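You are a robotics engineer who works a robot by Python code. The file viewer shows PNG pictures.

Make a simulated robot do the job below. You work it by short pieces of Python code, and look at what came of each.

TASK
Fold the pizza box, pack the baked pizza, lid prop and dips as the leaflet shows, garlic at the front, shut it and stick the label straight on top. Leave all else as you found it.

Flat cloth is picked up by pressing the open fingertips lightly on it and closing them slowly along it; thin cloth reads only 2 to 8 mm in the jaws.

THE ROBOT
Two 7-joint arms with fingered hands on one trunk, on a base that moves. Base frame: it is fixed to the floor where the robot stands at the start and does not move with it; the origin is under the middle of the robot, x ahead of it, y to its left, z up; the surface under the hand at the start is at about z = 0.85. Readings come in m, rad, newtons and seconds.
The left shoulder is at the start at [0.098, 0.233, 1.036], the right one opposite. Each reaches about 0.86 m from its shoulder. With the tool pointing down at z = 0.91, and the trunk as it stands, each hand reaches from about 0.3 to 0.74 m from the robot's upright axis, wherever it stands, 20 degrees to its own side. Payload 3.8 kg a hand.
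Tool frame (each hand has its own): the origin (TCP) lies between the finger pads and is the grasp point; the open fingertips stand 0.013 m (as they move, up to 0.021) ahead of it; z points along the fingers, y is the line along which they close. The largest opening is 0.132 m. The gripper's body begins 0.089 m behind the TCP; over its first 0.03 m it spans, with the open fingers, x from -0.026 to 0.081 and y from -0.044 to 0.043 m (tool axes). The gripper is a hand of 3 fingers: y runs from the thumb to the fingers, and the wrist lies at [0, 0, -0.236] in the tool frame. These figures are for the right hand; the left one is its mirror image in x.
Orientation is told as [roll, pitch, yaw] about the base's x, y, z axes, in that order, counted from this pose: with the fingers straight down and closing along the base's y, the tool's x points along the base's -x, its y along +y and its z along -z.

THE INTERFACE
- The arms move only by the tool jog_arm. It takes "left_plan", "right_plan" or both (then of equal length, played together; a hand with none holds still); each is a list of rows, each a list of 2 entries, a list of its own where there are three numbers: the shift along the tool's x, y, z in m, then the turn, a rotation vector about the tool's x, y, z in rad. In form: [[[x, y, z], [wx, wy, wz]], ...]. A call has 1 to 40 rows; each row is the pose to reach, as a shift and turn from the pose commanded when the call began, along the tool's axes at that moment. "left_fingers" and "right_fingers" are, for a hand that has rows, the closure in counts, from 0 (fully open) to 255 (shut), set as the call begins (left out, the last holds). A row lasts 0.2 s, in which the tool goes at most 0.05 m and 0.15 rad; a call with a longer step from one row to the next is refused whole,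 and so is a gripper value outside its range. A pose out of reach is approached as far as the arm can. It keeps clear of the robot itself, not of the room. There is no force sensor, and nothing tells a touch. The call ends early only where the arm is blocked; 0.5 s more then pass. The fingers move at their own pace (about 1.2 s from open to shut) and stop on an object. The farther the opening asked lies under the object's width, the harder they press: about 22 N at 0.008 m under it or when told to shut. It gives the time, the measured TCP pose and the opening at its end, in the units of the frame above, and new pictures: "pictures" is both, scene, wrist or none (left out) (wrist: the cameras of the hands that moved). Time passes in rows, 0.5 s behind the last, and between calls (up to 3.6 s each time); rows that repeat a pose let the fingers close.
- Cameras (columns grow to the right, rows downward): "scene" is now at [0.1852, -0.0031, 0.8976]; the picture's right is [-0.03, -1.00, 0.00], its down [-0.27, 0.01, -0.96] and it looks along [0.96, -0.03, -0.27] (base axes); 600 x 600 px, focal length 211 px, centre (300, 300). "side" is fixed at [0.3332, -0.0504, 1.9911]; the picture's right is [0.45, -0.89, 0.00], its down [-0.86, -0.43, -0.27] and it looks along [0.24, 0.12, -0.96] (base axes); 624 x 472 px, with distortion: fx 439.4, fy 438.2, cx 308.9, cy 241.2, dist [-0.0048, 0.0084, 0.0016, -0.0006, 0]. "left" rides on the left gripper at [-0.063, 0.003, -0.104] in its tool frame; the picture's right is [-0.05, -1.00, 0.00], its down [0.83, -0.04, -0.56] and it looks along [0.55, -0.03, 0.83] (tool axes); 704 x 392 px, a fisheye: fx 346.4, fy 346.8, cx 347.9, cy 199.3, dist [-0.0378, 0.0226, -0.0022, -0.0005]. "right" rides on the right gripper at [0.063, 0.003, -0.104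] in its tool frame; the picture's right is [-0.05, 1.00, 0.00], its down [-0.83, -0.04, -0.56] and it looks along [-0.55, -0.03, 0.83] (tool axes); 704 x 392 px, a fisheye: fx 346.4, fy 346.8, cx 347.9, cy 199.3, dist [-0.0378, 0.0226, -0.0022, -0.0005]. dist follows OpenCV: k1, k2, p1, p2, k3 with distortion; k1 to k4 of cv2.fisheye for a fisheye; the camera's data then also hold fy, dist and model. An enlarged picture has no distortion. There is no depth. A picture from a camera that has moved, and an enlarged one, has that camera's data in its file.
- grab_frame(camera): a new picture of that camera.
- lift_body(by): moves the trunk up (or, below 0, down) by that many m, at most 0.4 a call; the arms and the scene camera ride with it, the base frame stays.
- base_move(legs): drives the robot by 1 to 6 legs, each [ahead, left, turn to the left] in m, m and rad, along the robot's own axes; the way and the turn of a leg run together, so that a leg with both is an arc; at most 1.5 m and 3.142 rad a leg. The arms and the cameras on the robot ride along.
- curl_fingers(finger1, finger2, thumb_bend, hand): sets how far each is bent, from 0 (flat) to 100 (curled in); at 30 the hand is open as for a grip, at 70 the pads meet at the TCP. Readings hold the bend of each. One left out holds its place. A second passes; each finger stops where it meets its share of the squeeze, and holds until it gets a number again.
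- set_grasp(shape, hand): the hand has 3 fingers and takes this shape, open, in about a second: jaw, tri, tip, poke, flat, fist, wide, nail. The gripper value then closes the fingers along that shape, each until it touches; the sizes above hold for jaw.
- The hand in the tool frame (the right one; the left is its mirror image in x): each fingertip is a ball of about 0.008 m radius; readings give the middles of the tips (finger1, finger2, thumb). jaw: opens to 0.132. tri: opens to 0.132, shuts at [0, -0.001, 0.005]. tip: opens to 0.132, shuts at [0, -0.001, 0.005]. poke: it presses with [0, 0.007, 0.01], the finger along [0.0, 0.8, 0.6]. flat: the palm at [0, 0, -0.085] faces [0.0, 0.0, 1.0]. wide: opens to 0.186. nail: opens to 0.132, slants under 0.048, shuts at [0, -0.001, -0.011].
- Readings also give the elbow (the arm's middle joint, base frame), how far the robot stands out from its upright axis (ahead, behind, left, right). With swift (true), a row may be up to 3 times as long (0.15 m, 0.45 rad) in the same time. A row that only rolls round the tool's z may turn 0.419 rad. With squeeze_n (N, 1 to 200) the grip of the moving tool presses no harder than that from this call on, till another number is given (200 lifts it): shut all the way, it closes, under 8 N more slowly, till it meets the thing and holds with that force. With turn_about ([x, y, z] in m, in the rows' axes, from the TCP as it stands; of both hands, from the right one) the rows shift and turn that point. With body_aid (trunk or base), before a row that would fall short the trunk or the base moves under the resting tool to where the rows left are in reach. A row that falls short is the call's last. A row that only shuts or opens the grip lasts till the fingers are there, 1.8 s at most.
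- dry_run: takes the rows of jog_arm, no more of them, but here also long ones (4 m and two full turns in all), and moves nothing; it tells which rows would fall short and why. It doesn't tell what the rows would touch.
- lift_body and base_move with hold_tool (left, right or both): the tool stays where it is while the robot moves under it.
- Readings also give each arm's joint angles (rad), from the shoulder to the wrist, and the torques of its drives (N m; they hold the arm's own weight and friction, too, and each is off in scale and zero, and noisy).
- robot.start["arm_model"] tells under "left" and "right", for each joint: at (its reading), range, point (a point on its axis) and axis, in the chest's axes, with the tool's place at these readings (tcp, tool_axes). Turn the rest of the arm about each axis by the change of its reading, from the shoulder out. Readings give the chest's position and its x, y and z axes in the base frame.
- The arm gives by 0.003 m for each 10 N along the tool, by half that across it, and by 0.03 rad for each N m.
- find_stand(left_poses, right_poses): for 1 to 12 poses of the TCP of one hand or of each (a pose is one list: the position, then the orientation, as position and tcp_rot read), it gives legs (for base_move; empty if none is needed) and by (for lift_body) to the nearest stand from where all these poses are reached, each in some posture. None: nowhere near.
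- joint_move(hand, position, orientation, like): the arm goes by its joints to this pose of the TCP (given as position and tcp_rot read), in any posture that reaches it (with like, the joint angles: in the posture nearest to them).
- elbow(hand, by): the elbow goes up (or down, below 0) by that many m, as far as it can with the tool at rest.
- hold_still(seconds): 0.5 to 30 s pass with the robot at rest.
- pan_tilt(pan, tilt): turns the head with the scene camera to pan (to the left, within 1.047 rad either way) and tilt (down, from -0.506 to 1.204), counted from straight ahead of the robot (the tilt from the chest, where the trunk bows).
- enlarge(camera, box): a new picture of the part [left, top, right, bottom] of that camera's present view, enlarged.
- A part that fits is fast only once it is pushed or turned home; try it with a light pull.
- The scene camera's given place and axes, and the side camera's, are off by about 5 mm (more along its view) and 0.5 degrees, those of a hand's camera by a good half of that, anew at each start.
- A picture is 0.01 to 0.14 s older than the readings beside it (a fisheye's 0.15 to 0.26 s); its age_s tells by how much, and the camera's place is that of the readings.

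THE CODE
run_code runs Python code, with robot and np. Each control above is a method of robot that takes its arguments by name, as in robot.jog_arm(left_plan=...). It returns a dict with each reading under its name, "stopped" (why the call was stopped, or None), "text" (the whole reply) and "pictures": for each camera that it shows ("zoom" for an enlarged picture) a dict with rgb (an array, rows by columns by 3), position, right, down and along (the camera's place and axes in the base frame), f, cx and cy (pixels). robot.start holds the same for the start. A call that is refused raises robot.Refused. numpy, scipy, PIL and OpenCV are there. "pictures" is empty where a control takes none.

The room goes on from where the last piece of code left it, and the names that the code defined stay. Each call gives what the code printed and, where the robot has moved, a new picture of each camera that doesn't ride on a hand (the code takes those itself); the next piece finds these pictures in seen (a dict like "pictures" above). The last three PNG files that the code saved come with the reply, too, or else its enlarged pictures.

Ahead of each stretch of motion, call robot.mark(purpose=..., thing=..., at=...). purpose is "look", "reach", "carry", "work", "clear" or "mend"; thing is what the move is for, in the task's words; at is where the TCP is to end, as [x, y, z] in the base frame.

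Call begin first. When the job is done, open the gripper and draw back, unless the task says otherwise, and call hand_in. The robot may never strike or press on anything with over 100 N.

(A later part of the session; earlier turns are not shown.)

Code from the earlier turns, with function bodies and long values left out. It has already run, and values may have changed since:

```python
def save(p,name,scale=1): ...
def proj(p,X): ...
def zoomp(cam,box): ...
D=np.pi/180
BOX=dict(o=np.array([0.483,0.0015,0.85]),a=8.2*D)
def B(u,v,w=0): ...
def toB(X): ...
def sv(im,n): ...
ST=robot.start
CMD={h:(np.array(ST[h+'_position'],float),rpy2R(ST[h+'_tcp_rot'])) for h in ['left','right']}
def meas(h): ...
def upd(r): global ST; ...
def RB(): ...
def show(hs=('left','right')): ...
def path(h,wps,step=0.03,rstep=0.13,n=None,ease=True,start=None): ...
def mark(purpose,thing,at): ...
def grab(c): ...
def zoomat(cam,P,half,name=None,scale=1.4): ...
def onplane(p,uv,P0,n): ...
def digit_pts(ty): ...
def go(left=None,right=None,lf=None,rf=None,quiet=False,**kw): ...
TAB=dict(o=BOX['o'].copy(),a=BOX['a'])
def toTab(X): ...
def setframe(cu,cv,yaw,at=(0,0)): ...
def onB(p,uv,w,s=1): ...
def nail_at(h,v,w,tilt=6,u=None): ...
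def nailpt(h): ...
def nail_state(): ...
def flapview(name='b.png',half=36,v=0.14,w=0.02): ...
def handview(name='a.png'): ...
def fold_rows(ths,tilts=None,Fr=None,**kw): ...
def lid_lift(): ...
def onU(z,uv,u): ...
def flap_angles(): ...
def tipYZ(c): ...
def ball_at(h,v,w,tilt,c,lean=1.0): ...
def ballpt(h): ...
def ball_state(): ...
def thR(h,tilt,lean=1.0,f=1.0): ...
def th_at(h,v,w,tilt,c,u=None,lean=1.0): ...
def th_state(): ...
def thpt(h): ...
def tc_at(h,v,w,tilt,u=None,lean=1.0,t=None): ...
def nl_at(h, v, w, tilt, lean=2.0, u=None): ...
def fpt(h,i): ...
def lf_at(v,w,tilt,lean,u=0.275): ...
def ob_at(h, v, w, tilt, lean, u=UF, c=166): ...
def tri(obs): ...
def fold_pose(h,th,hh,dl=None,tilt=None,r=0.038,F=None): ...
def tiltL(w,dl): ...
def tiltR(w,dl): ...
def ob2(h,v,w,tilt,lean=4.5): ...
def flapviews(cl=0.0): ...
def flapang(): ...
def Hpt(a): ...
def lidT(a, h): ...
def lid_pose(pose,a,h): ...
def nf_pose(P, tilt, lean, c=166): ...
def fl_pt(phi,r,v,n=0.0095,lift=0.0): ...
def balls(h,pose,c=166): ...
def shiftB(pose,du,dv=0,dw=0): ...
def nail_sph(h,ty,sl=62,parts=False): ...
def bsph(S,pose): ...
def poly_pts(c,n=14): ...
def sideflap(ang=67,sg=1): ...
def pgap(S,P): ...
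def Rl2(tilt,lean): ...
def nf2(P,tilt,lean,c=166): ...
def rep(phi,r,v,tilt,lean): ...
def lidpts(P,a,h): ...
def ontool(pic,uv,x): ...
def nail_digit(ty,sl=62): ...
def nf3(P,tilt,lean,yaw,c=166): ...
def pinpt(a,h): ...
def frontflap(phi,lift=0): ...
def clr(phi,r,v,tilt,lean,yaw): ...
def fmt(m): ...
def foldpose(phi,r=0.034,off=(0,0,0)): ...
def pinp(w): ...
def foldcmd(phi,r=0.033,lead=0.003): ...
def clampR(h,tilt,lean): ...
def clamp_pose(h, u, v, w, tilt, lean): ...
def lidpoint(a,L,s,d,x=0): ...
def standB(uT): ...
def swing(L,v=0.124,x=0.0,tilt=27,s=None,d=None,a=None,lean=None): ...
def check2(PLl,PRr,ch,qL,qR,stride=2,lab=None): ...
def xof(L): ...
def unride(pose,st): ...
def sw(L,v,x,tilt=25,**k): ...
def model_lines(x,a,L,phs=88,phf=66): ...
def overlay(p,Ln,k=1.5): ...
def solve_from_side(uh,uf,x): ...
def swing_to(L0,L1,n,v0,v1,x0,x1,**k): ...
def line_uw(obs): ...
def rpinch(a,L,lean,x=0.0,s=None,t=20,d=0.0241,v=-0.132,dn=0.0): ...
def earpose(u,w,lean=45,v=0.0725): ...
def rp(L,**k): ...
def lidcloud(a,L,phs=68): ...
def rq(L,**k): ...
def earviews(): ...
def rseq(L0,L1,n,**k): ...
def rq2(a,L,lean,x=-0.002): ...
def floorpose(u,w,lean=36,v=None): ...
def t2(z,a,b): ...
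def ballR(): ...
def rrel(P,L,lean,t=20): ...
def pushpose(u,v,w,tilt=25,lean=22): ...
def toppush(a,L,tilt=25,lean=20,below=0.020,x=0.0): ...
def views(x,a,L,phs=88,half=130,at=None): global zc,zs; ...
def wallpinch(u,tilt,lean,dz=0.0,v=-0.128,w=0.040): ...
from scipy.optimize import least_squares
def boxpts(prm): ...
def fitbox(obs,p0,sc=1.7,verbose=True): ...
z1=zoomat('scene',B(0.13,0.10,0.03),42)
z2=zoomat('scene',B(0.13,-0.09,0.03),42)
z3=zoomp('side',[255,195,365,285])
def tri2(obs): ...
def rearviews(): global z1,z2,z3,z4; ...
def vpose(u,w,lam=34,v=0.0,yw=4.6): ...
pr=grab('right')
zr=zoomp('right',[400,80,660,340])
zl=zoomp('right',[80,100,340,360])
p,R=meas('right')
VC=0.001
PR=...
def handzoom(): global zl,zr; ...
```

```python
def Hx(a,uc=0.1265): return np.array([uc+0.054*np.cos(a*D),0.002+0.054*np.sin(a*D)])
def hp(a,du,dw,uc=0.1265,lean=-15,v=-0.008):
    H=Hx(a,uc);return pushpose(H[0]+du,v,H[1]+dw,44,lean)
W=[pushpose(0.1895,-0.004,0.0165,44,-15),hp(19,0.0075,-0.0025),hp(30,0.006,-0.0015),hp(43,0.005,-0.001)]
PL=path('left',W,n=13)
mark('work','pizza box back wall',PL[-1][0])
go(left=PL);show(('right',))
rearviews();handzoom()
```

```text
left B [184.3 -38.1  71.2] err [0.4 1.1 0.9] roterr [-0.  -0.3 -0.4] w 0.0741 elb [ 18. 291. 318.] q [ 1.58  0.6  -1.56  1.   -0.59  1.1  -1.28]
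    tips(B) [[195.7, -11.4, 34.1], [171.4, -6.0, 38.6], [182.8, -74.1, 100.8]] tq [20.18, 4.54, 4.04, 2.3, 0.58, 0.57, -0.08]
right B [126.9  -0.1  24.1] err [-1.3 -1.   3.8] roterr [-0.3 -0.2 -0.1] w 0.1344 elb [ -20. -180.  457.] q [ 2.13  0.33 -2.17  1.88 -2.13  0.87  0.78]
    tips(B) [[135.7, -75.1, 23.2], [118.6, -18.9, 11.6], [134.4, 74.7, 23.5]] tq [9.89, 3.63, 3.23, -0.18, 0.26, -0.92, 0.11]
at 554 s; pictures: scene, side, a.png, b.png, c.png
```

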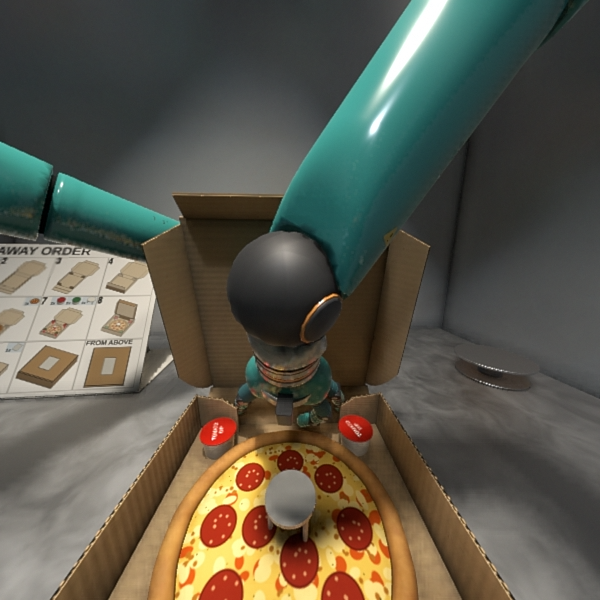

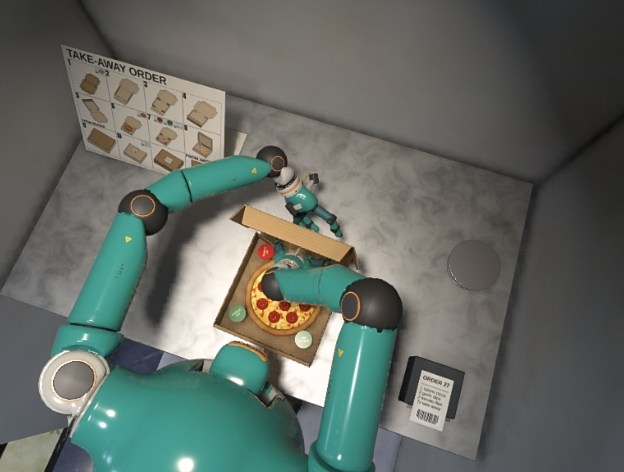

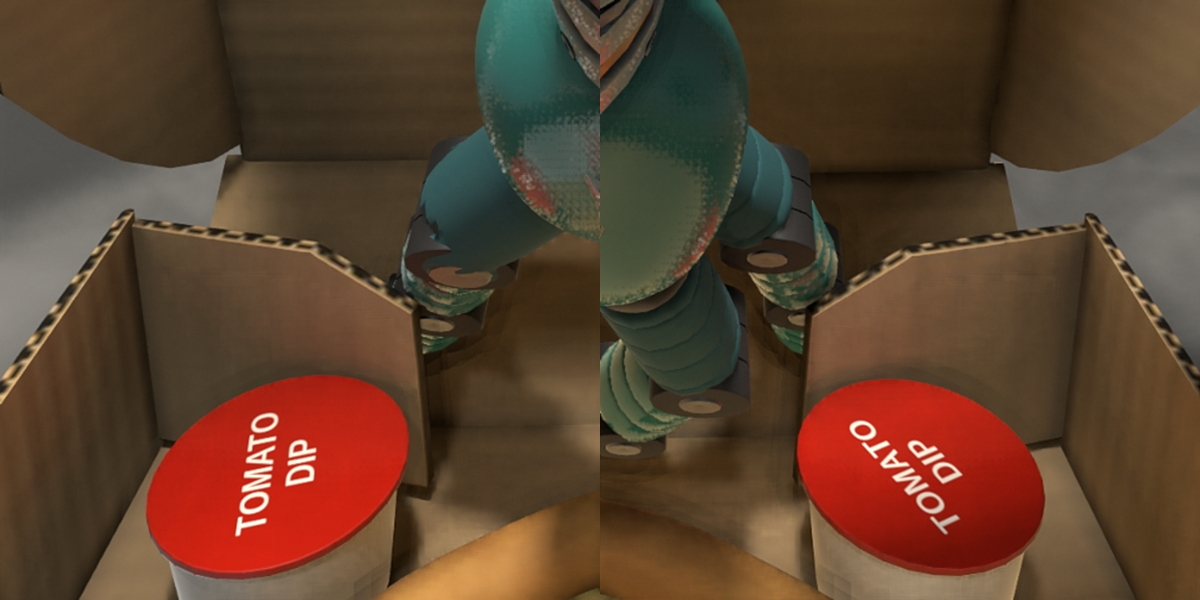

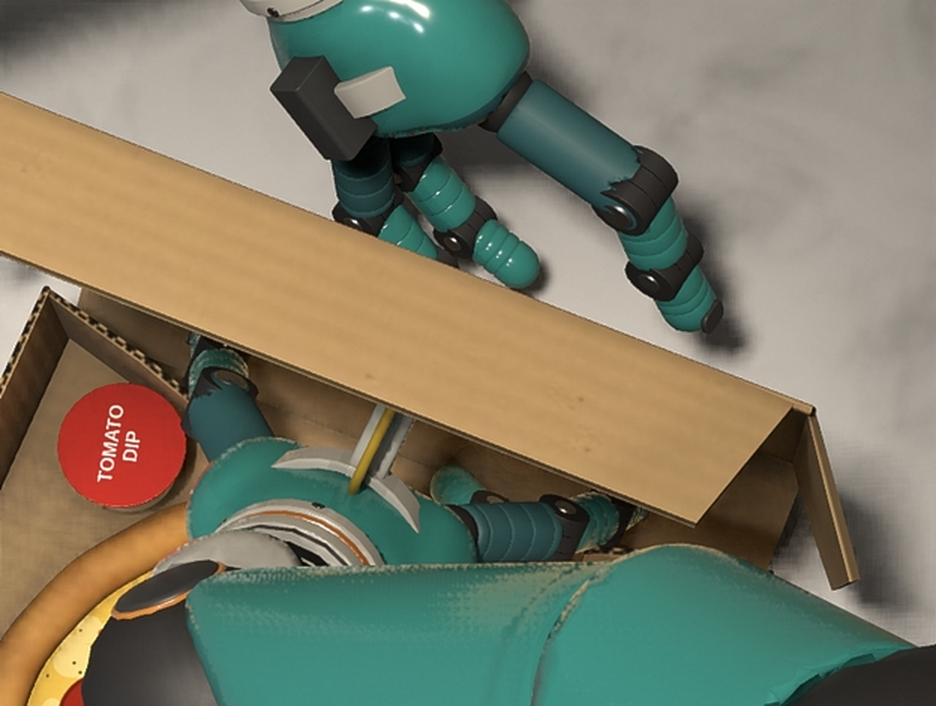

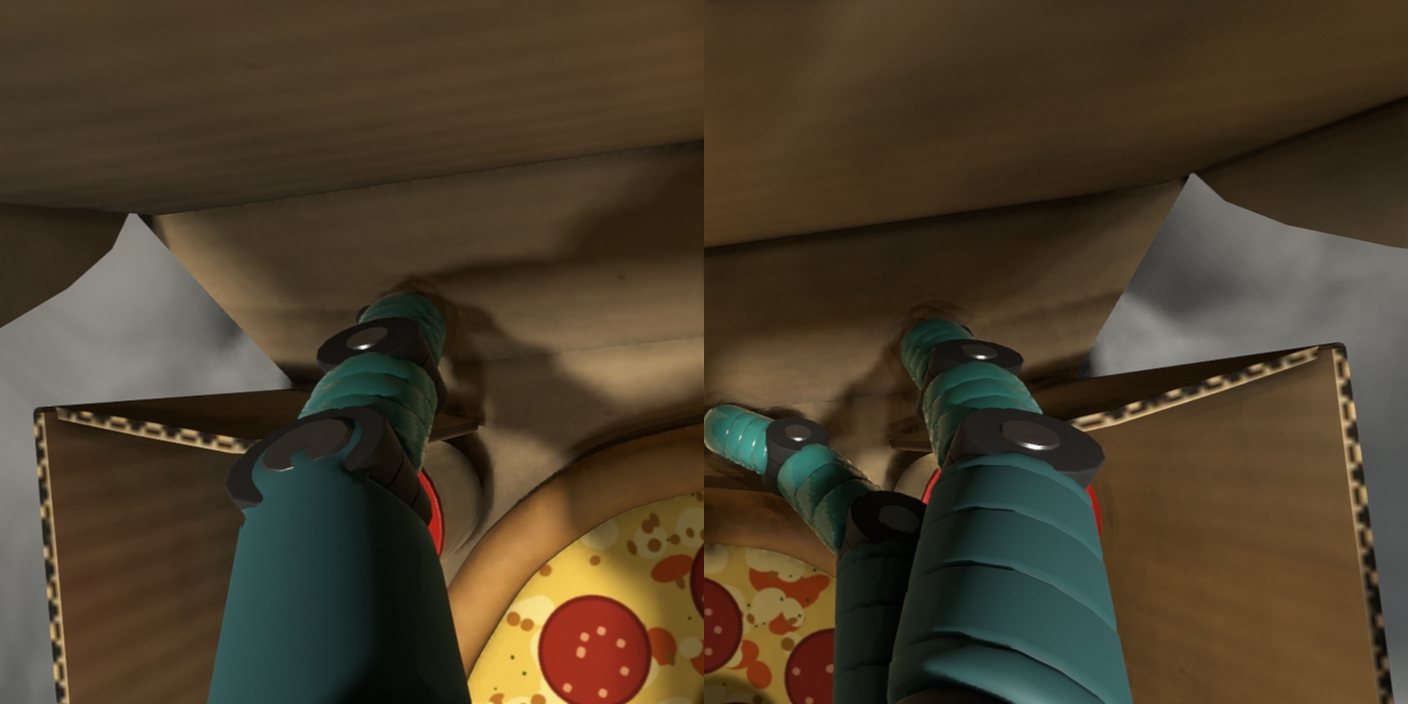

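```python
def onV(p,uv,v): 
    return toB(onplane(p,np.array(uv,float),B(0,v,0),RB()[:,1]))
def hinge(uvl,uvr):
    a_=onV(zl,uvl,0.123);b_=onV(zr,uvr,-0.127);m=(a_+b_)/2
    return a_.round(4),b_.round(4)
print(hinge((135,213),(488,173)))
print('crease ends',onB(zl,(293,388),0.003).round(4),onB(zr,(374,378),0.003).round(4))
print('wall ends',onB(zl,(38,410),0.054).round(4),onB(zr,(637,345),0.054).round(4))
X=onV(z3,np.array((812,410))/1.5,-0.1245);print('F right',X.round(4))
p,R=meas('right');print('cam',toB(p+R@np.array([0.063,0.003,-0.104])).round(4))
```

```text
(array([0.1654, 0.123 , 0.0437]), array([ 0.1643, -0.127 ,  0.0442]))
crease ends [0.1239 0.1293 0.003 ] [ 0.1225 -0.1333  0.003 ]
wall ends [0.1237 0.1353 0.054 ] [ 0.1218 -0.1385  0.054 ]
F right [-1.3191 -0.1245  5.2398]
cam [ 0.1201 -0.0076  0.1453]
at 554 s; pictures: none, as the robot has not moved
```

```python
def fitL(obs,H,L0=105,yaw=0):
    def pts(x):
        L,ph,pf=x;e=np.array([np.cos(L*D),np.sin(L*D)]);n=np.array([-e[1],e[0]]);F=H+0.2525*e;Tp=F+0.0455*(e*np.cos(pf*D)+n*np.sin(pf*D));q=H+0.245*e+0.045*np.sin(ph*D)*n;q2=H+0.055*e+0.045*np.sin(ph*D)*n
        o={}
        for sg,nm in ((1,'l'),(-1,'r')):
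            o['F'+nm]=B(F[0],sg*0.1225-0.002,F[1]);o['T'+nm]=B(Tp[0],sg*0.105-0.002,Tp[1]);o['far'+nm]=B(q[0],sg*(0.1225+0.045*np.cos(ph*D))-0.002,q[1]);o['near'+nm]=B(q2[0],sg*(0.1225+0.045*np.cos(ph*D))-0.002,q2[1])
        return o
    def res(x):
        P=pts(x);return np.concatenate([(proj(p,P[k])[0]*sc-np.array(uv))/wt for p,sc,wt,d in obs for k,uv in d.items()]+[(x-np.array([L0,55,64]))/30])
    s=least_squares(res,[L0,55,64],loss='soft_l1');print('L,phs,phf',s.x.round(1),s.fun[:-3].round(1));return s.x
sc_=grab('scene')
fitL([(z3,1.5,6,{'Fr':(812,410),'Tr':(697,522),'farr':(852,582)}),(sc_,1,2,{'Tl':(173,194),'farl':(142,244),'farr':(432,245)})],np.array([0.165,0.042]))
```

```text
L,phs,phf [101.4  62.1  69.1] [  1.7  -0.9   0.3   1.7  -1.4  -0.3   0.5  -0.4  -1.1 -11.4   2.1 -11.2]
at 554 s; pictures: none, as the robot has not moved
```

```python
PR=path('right',[vpose(0.1345,0.0225,34,VC),vpose(0.1335,0.027,34,VC)],n=7)
PL=path('left',[hp(52,0.004,-0.002,0.126),hp(61,0.002,-0.004,0.126)],n=7)
go(left=PL,right=PR)
rearviews();handzoom()
```

```text
left B [169.9 -36.8  77.9] err [2.8 2.4 0.2] roterr [-0.2 -0.7 -0.6] w 0.0746 elb [ 12. 309. 328.] q [ 1.59  0.66 -1.57  1.13 -0.6   1.04 -1.24]
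    tips(B) [[181.5, -10.3, 40.8], [157.3, -4.8, 45.1], [168.0, -72.8, 107.6]] tq [19.37, 2.44, 4.47, 4.29, 1.29, 1.54, 0.15]
right B [121.2   0.4  27.7] err [-4.5 -0.5 -0.1] roterr [ 0.   0.1 -0.2] w 0.136 elb [ -21. -179.  460.] q [ 2.14  0.34 -2.17  1.9  -2.13  0.88  0.79]
    tips(B) [[128.8, -75.3, 26.8], [113.2, -15.8, 15.4], [128.7, 75.2, 27.4]] tq [14.39, 7.43, 2.73, -4.1, -0.89, 0.95, -0.08]
at 556 s; pictures: scene, side, a.png, b.png, c.png
```

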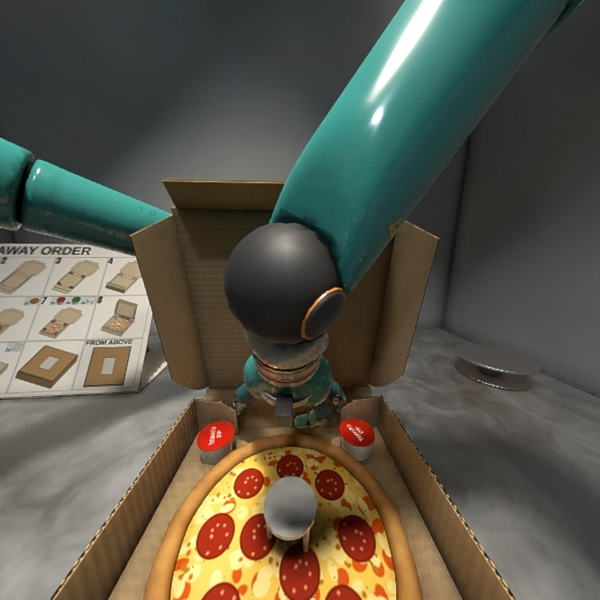

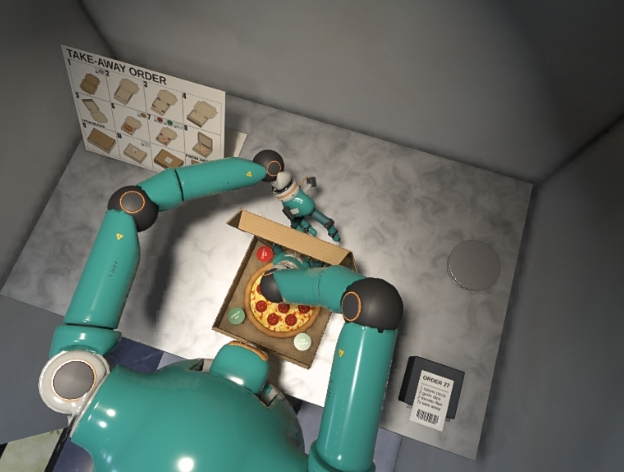

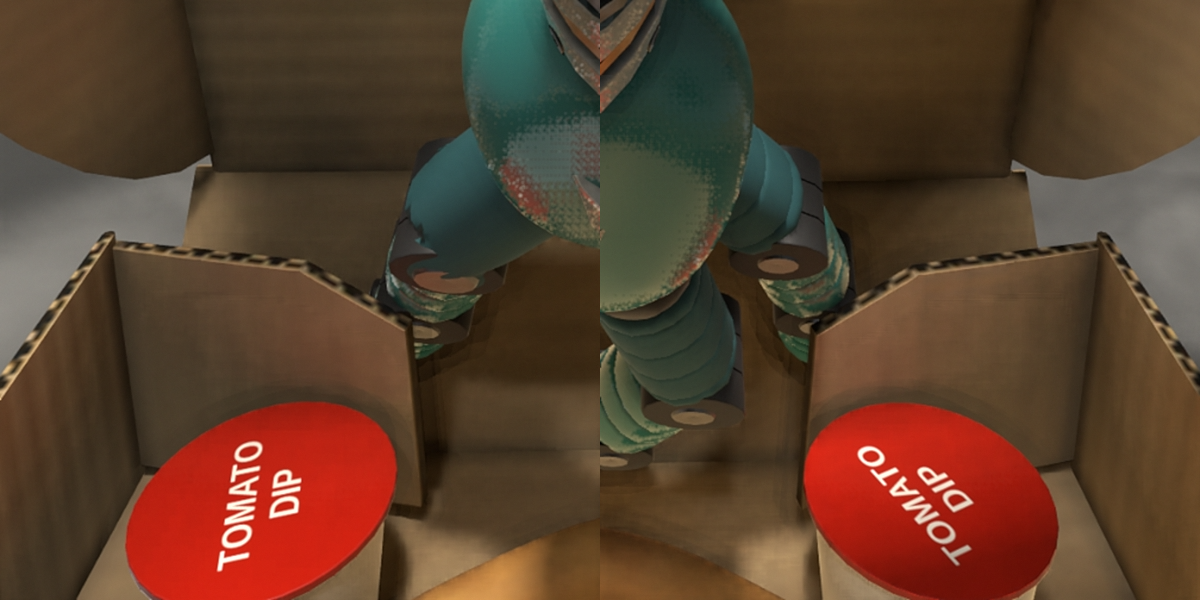

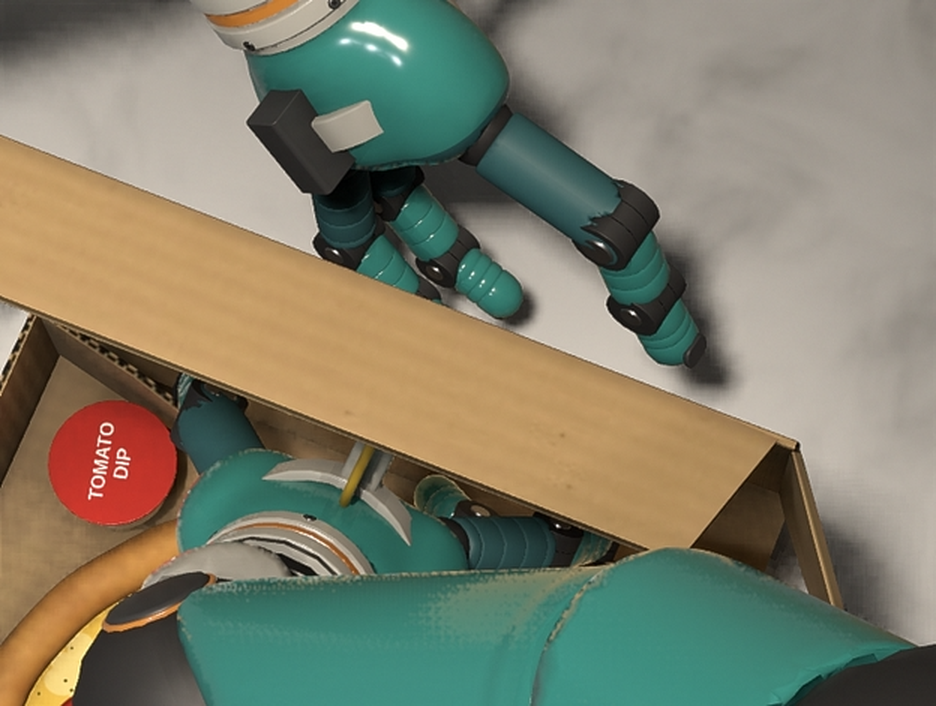

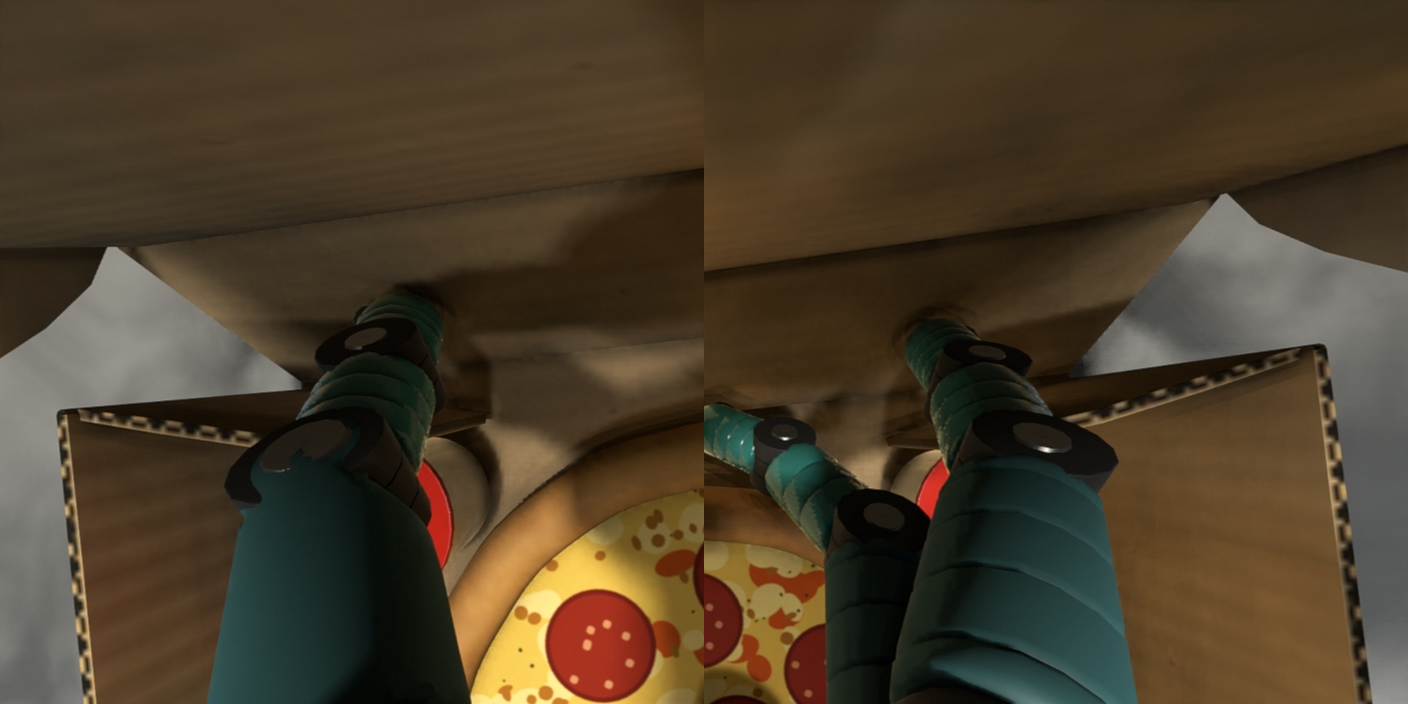

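```python
def meas_a(hl,hr,cl,cr):
    a_,b_=hinge(hl,hr);c1,c2=onB(zl,cl,0.003),onB(zr,cr,0.003);H=(a_+b_)/2;C=(c1+c2)/2
    print('H',a_,b_,'C',c1.round(4),c2.round(4),'a %.1f len %.4f'%(np.degrees(np.arctan2(H[2]-0.002,H[0]-C[0]-0.002)),np.hypot(H[2]-0.002,H[0]-C[0]-0.002)))
meas_a((115,247),(1226-704,194),(303,388),(1068-704,378))
print('wall ends',onB(zl,(62,412),0.054).round(4),onB(zr,(1320-704,346),0.054).round(4))
print(onB(z3,(113,462),0.031,1.5).round(4))
```

```text
H [0.1518 0.123  0.051 ] [ 0.1516 -0.127   0.051 ] C [0.1184 0.1297 0.003 ] [ 0.1176 -0.1315  0.003 ] a 57.1 len 0.0584
wall ends [0.1179 0.1351 0.054 ] [ 0.1172 -0.1372  0.054 ]
[0.0847 0.0878 0.031 ]
at 556 s; pictures: none, as the robot has not moved
```

```python
r=upd(robot.curl_fingers(hand='right',finger1=46,thumb_bend=46));print(r['stopped'],ST['right_bend'],ST['right_fingertips']);show(('right','left'))
rearviews();handzoom()
```

```text
None [29.0, 63.0, 36.0] [[0.0124, 0.0742, 0.0043], [-0.012, 0.0191, 0.0059], [0.0005, -0.0745, 0.0029]]
right B [121.3  -0.5  27.9] err [-4.4 -1.4  0.1] roterr [-0.   0.1 -0.5] w 0.1347 elb [ -21. -179.  460.] q [ 2.14  0.34 -2.17  1.9  -2.12  0.88  0.79]
    tips(B) [[128.4, -75.5, 27.9], [113.2, -18.5, 15.5], [128.9, 73.6, 29.1]] tq [14.1, 6.31, 3.0, -3.17, -0.94, 0.72, -0.08]
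left B [169.5 -36.6  77.5] err [ 2.4  2.5 -0.2] roterr [-0.2 -0.6 -0.6] w 0.0738 elb [ 12. 305. 326.] q [ 1.59  0.66 -1.57  1.13 -0.6   1.05 -1.24]
    tips(B) [[181.1, -10.2, 40.4], [157.0, -5.8, 44.3], [167.7, -72.6, 107.2]] tq [19.64, 2.71, 4.44, 4.52, 1.31, 1.24, 0.14]
at 557 s; pictures: scene, side, a.png, b.png, c.png
```

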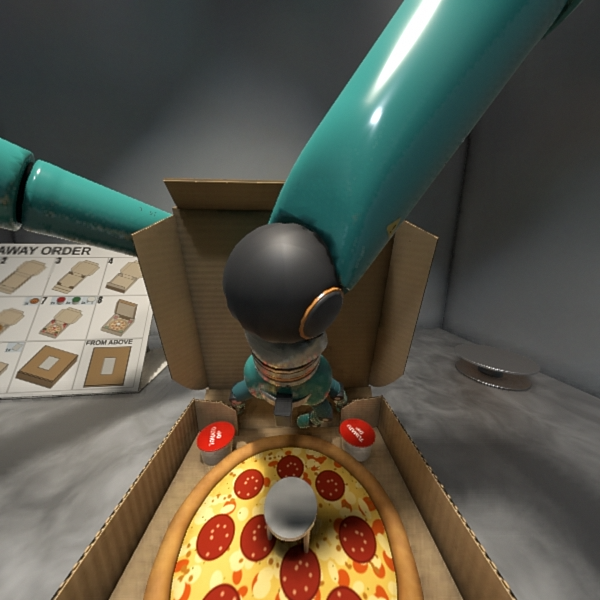

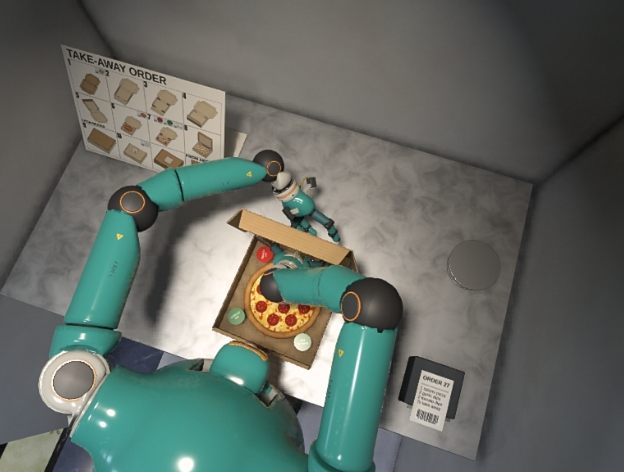

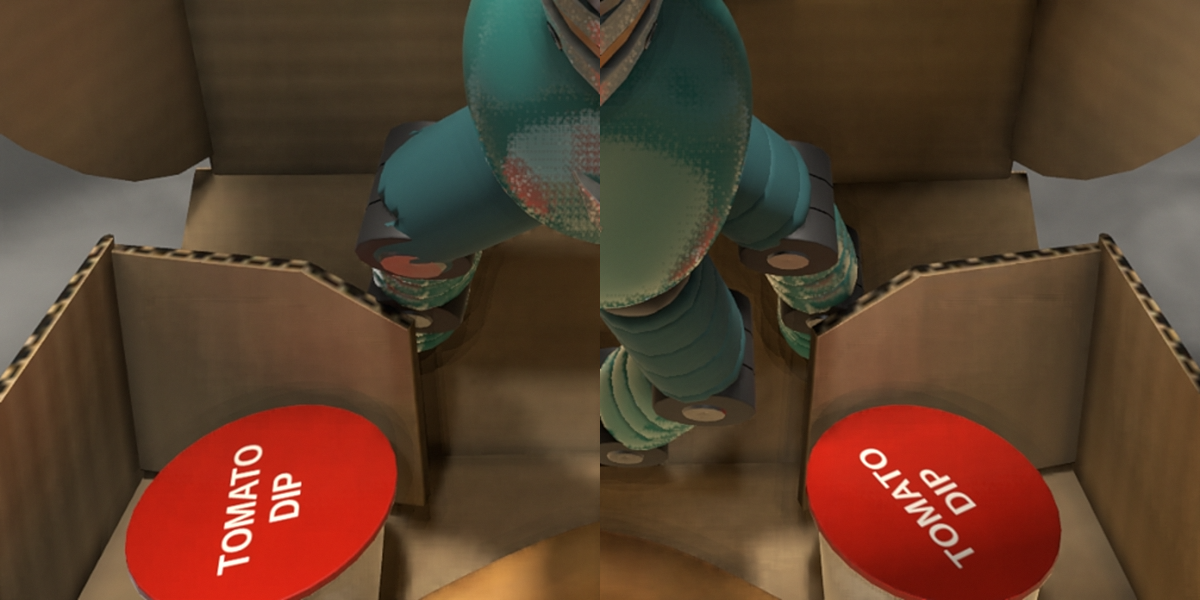

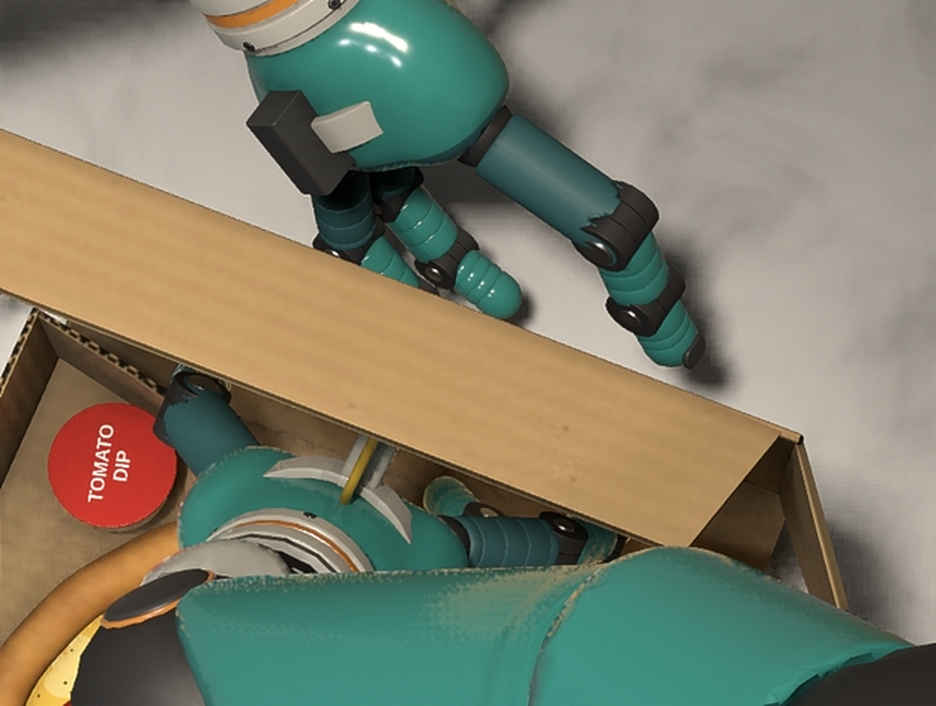

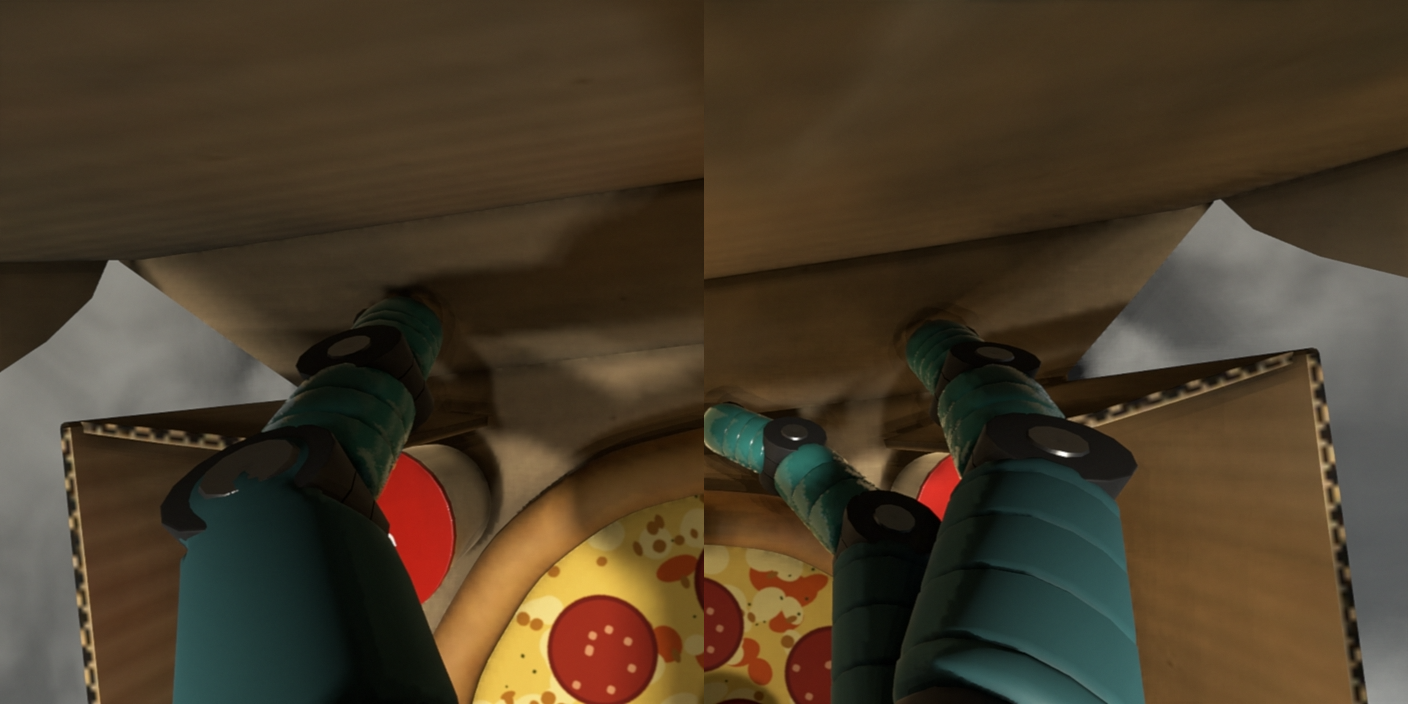

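```python
PR=path('right',[vpose(0.1335,0.026,34,VC)],n=4)
go(right=PR,rf=150);print(ST['right_bend'],ST['right_fingertips']);show(('left',))
rearviews();handzoom()
```

```text
right B [122.4  -1.2  26.4] err [-3.3 -2.1 -0.4] roterr [-0.4  0.1 -0.7] w 0.0627 elb [ -18. -180.  459.] q [ 2.14  0.34 -2.17  1.9  -2.12  0.89  0.79]
    tips(B) [[129.9, -49.8, 29.4], [106.3, -35.1, 24.7], [122.3, 35.1, 32.6]] tq [12.84, 5.04, 3.89, -2.46, -0.89, -0.13, -0.09]
[46.0, 56.0, 43.0] [[0.0121, 0.0477, 0.0023], [-0.0113, 0.0351, -0.0071], [0.0002, -0.0364, -0.0057]]
left B [169.1 -36.6  76.7] err [ 2.   2.6 -1. ] roterr [ 0.1 -0.6 -0.7] w 0.0763 elb [ 12. 305. 326.] q [ 1.59  0.66 -1.57  1.13 -0.61  1.05 -1.24]
    tips(B) [[180.7, -10.0, 39.8], [156.6, -4.3, 41.2], [167.2, -72.7, 106.2]] tq [20.6, 3.33, 5.32, 4.22, 1.45, 0.61, 0.08]
at 559 s; pictures: scene, side, a.png, b.png, c.png
```

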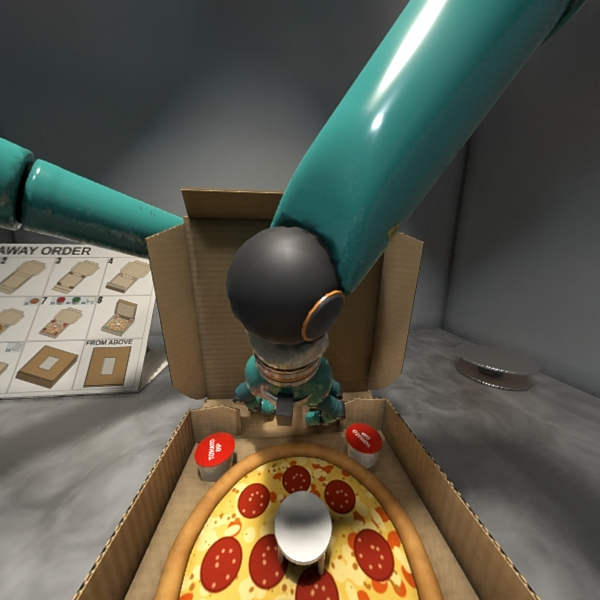

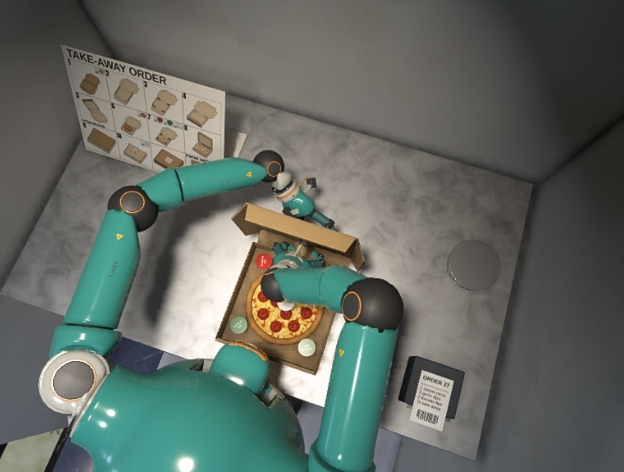

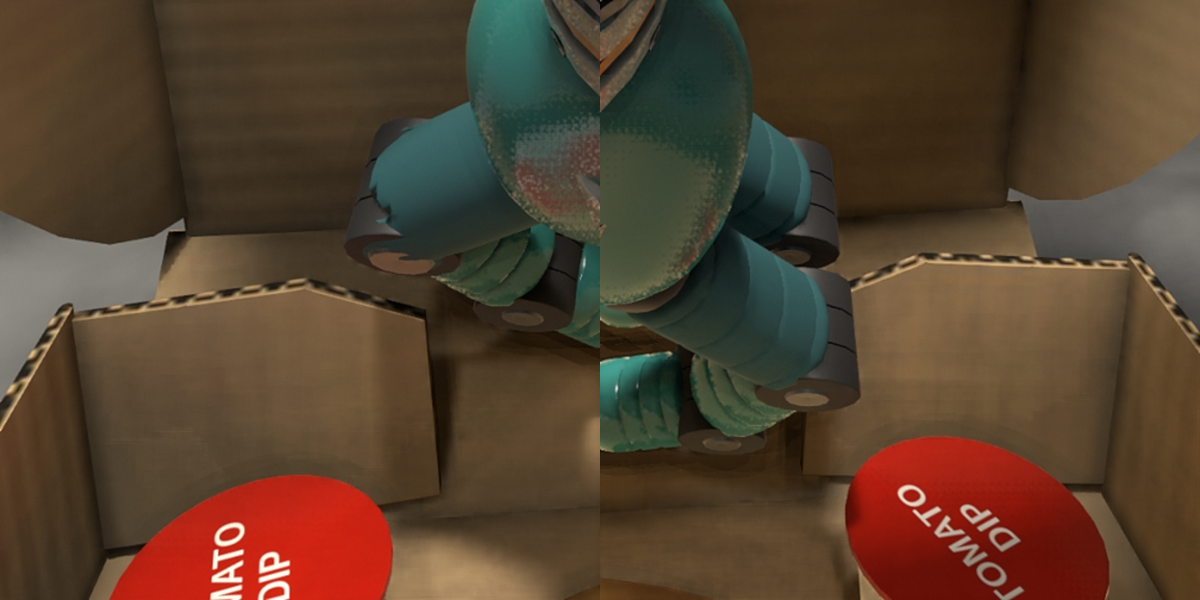

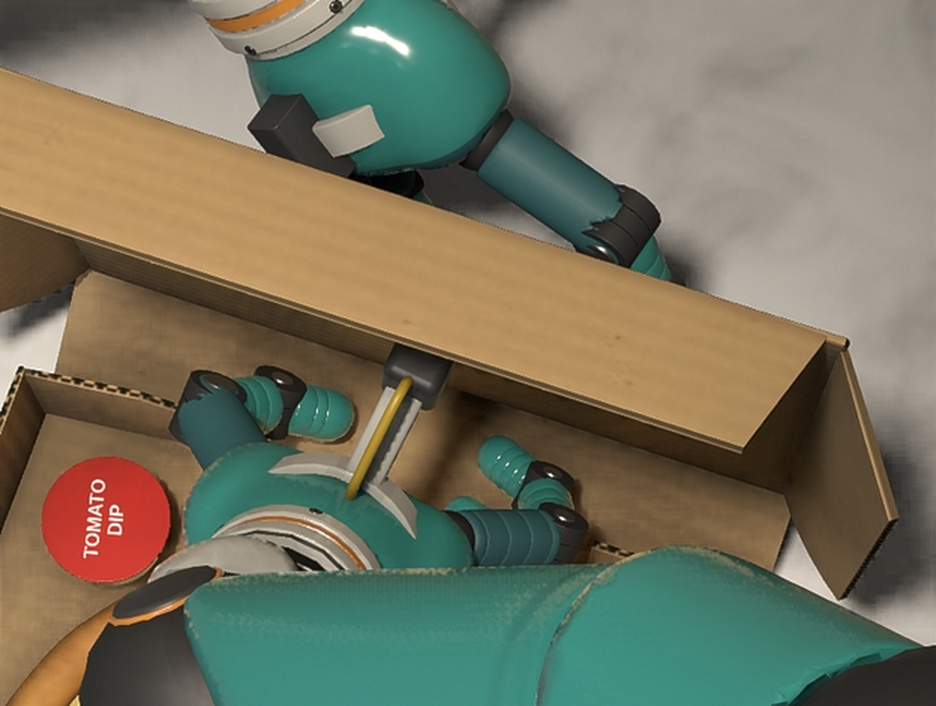

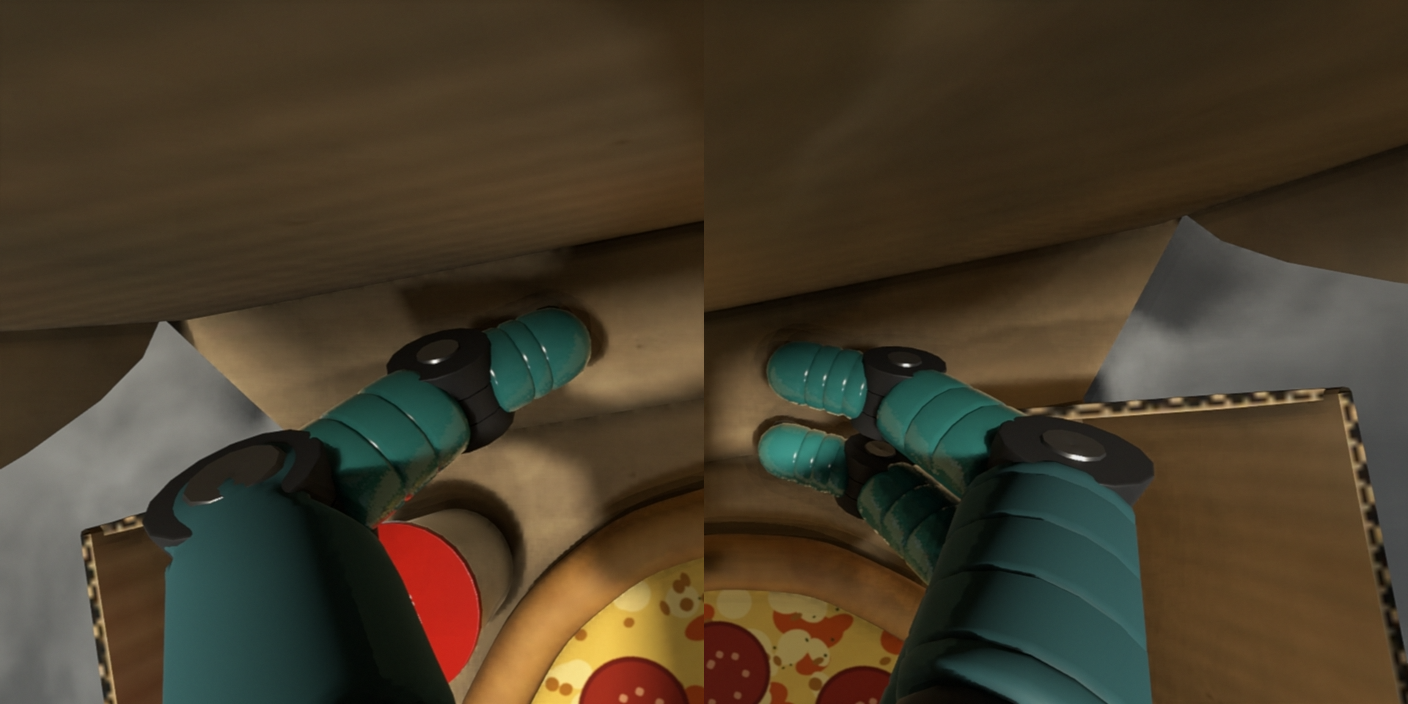

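```python
zs=zoomp('side',[195,130,415,380]);save(zs,'a.png',1.7)
print('crease ends',onB(zl,(282,428),0.003).round(4),onB(zr,(1085-704,400),0.003).round(4))
print('wall ends',onB(zl,(85,532),0.054).round(4),onB(zr,(1345-704,390),0.054).round(4))
print('side: wall end L',onB(z3,(22,370),0.054,1.5).round(4),'H l',onB(z3,(85,272),0.04,1.5).round(4),'H r',onB(z3,(788,495),0.04,1.5).round(4))
print('Hl',tri([(zl,np.array((168,321))),(z3,np.array((83,274))/1.5)]),'Hr',tri([(zr,np.array((1184-704,216))),(z3,np.array((790,495))/1.5)]))
print('scene wall ends',onB(z1,(67,306),0.054).round(4),onB(z2,(535,257),0.054).round(4))
print('ear tips',onB(z1,(426,314),0.045).round(4),onB(z1,(439,495),0.0075).round(4),onB(z2,(204,475),0.0075).round(4),'crease',onB(z1,(520,508),0.003).round(4),onB(z2,(100,506),0.003).round(4))
```

```text
crease ends [0.1107 0.1369 0.003 ] [ 0.1141 -0.1328  0.003 ]
wall ends [0.0967 0.1305 0.054 ] [ 0.1119 -0.1365  0.054 ]
side: wall end L [0.0978 0.1235 0.054 ] H l [0.1399 0.1207 0.04  ] H r [ 0.1547 -0.125   0.04  ]
Hl (array([0.1388, 0.1204, 0.0433]), array([0.0006, 0.0006])) Hr (array([ 0.1547, -0.1256,  0.0413]), array([0.0001, 0.0001]))
scene wall ends [0.1006 0.13   0.054 ] [ 0.1113 -0.1275  0.054 ]
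ear tips [0.1078 0.0695 0.045 ] [0.1062 0.0688 0.0075] [ 0.1117 -0.0662  0.0075] crease [0.1074 0.0542 0.003 ] [ 0.1097 -0.0458  0.003 ]
at 559 s; pictures: a.png
```

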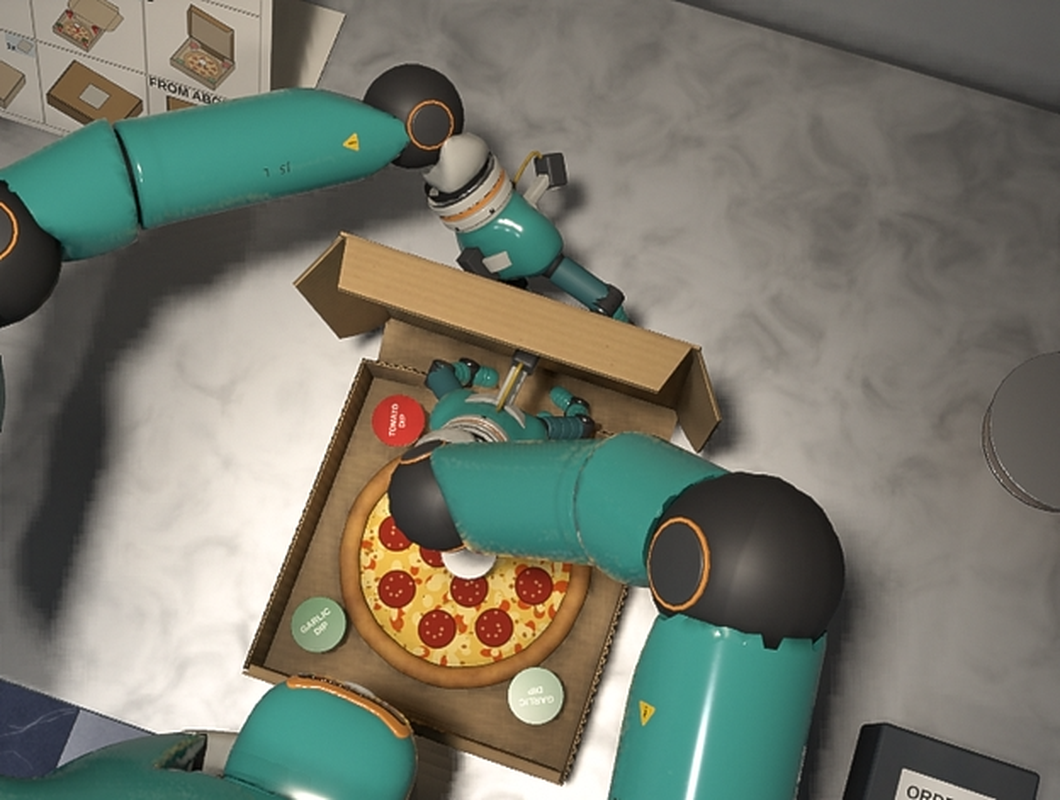

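```python
c=B(0.107,-0.0025,0);yaw_now=(BOX['a']-TAB['a'])/D+3.5;o=toTab(c);setframe(o[0],o[1],yaw_now,at=(0.1265,0));print(toTab(B(0,0,0)),yaw_now)
show()
def rimview():
    a_=zoomat('side',B(-0.13,0.10,0.04),22);b_=zoomat('side',B(-0.13,-0.10,0.04),22);return np.hstack([a_['rgb'],b_['rgb']])
rim0=rimview()
cl,cr=CMD['left'],CMD['right']
PL=path('left',[shiftB(cl,-0.001,0,0.003),shiftB(cl,-0.002,0,0.011)],n=8)
PR=path('right',[shiftB(cr,0.004,0,0.0),shiftB(cr,0.007,0,-0.001)],n=8)
go(left=PL,right=PR)
rearviews();handzoom();sv(np.vstack([rim0,rimview()]),'a.png')
```

```text
[-0.03541345  0.07626776  0.        ] 0.40000000000000036
left B [186.4 -37.8  76.7] err [ 2.2  2.4 -1. ] roterr [ 0.  -0.6 -0.7] w 0.0763 elb [ 51. 313. 326.] q [ 1.59  0.66 -1.57  1.13 -0.61  1.05 -1.24]
    tips(B) [[199.7, -11.9, 39.8], [175.9, -4.9, 41.2], [182.3, -73.8, 106.2]] tq [20.6, 3.33, 5.32, 4.22, 1.45, 0.61, 0.08]
right B [142.    0.3  26.4] err [-3.4 -1.9 -0.4] roterr [-0.4  0.1 -0.7] w 0.0627 elb [  -9. -169.  459.] q [ 2.14  0.34 -2.17  1.9  -2.12  0.89  0.79]
    tips(B) [[146.5, -48.6, 29.4], [123.9, -32.5, 24.7], [144.1, 36.6, 32.6]] tq [12.84, 5.04, 3.89, -2.46, -0.89, -0.13, -0.09]
left B [183.1 -38.3  88.8] err [0.8 1.9 0.1] roterr [ 0.  -0.  -0.5] w 0.0746 elb [ 50. 320. 336.] q [ 1.6   0.67 -1.56  1.16 -0.6   1.05 -1.21]
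    tips(B) [[195.9, -12.4, 51.7], [172.1, -5.5, 56.1], [179.4, -74.3, 118.3]] tq [19.66, 4.81, 4.36, 2.35, 0.49, 0.27, -0.12]
right B [149.9   1.4  25.3] err [-2.5 -0.9 -0.5] roterr [ 0.1 -0.  -0. ] w 0.054 elb [  -7. -171.  458.] q [ 2.13  0.34 -2.17  1.87 -2.12  0.87  0.77]
    tips(B) [[151.1, -35.0, 35.9], [133.3, -31.8, 22.4], [150.0, 37.1, 33.6]] tq [13.2, 5.99, 3.4, -2.03, -0.4, 0.39, -0.01]
at 561 s; pictures: scene, side, b.png, c.png, a.png
```

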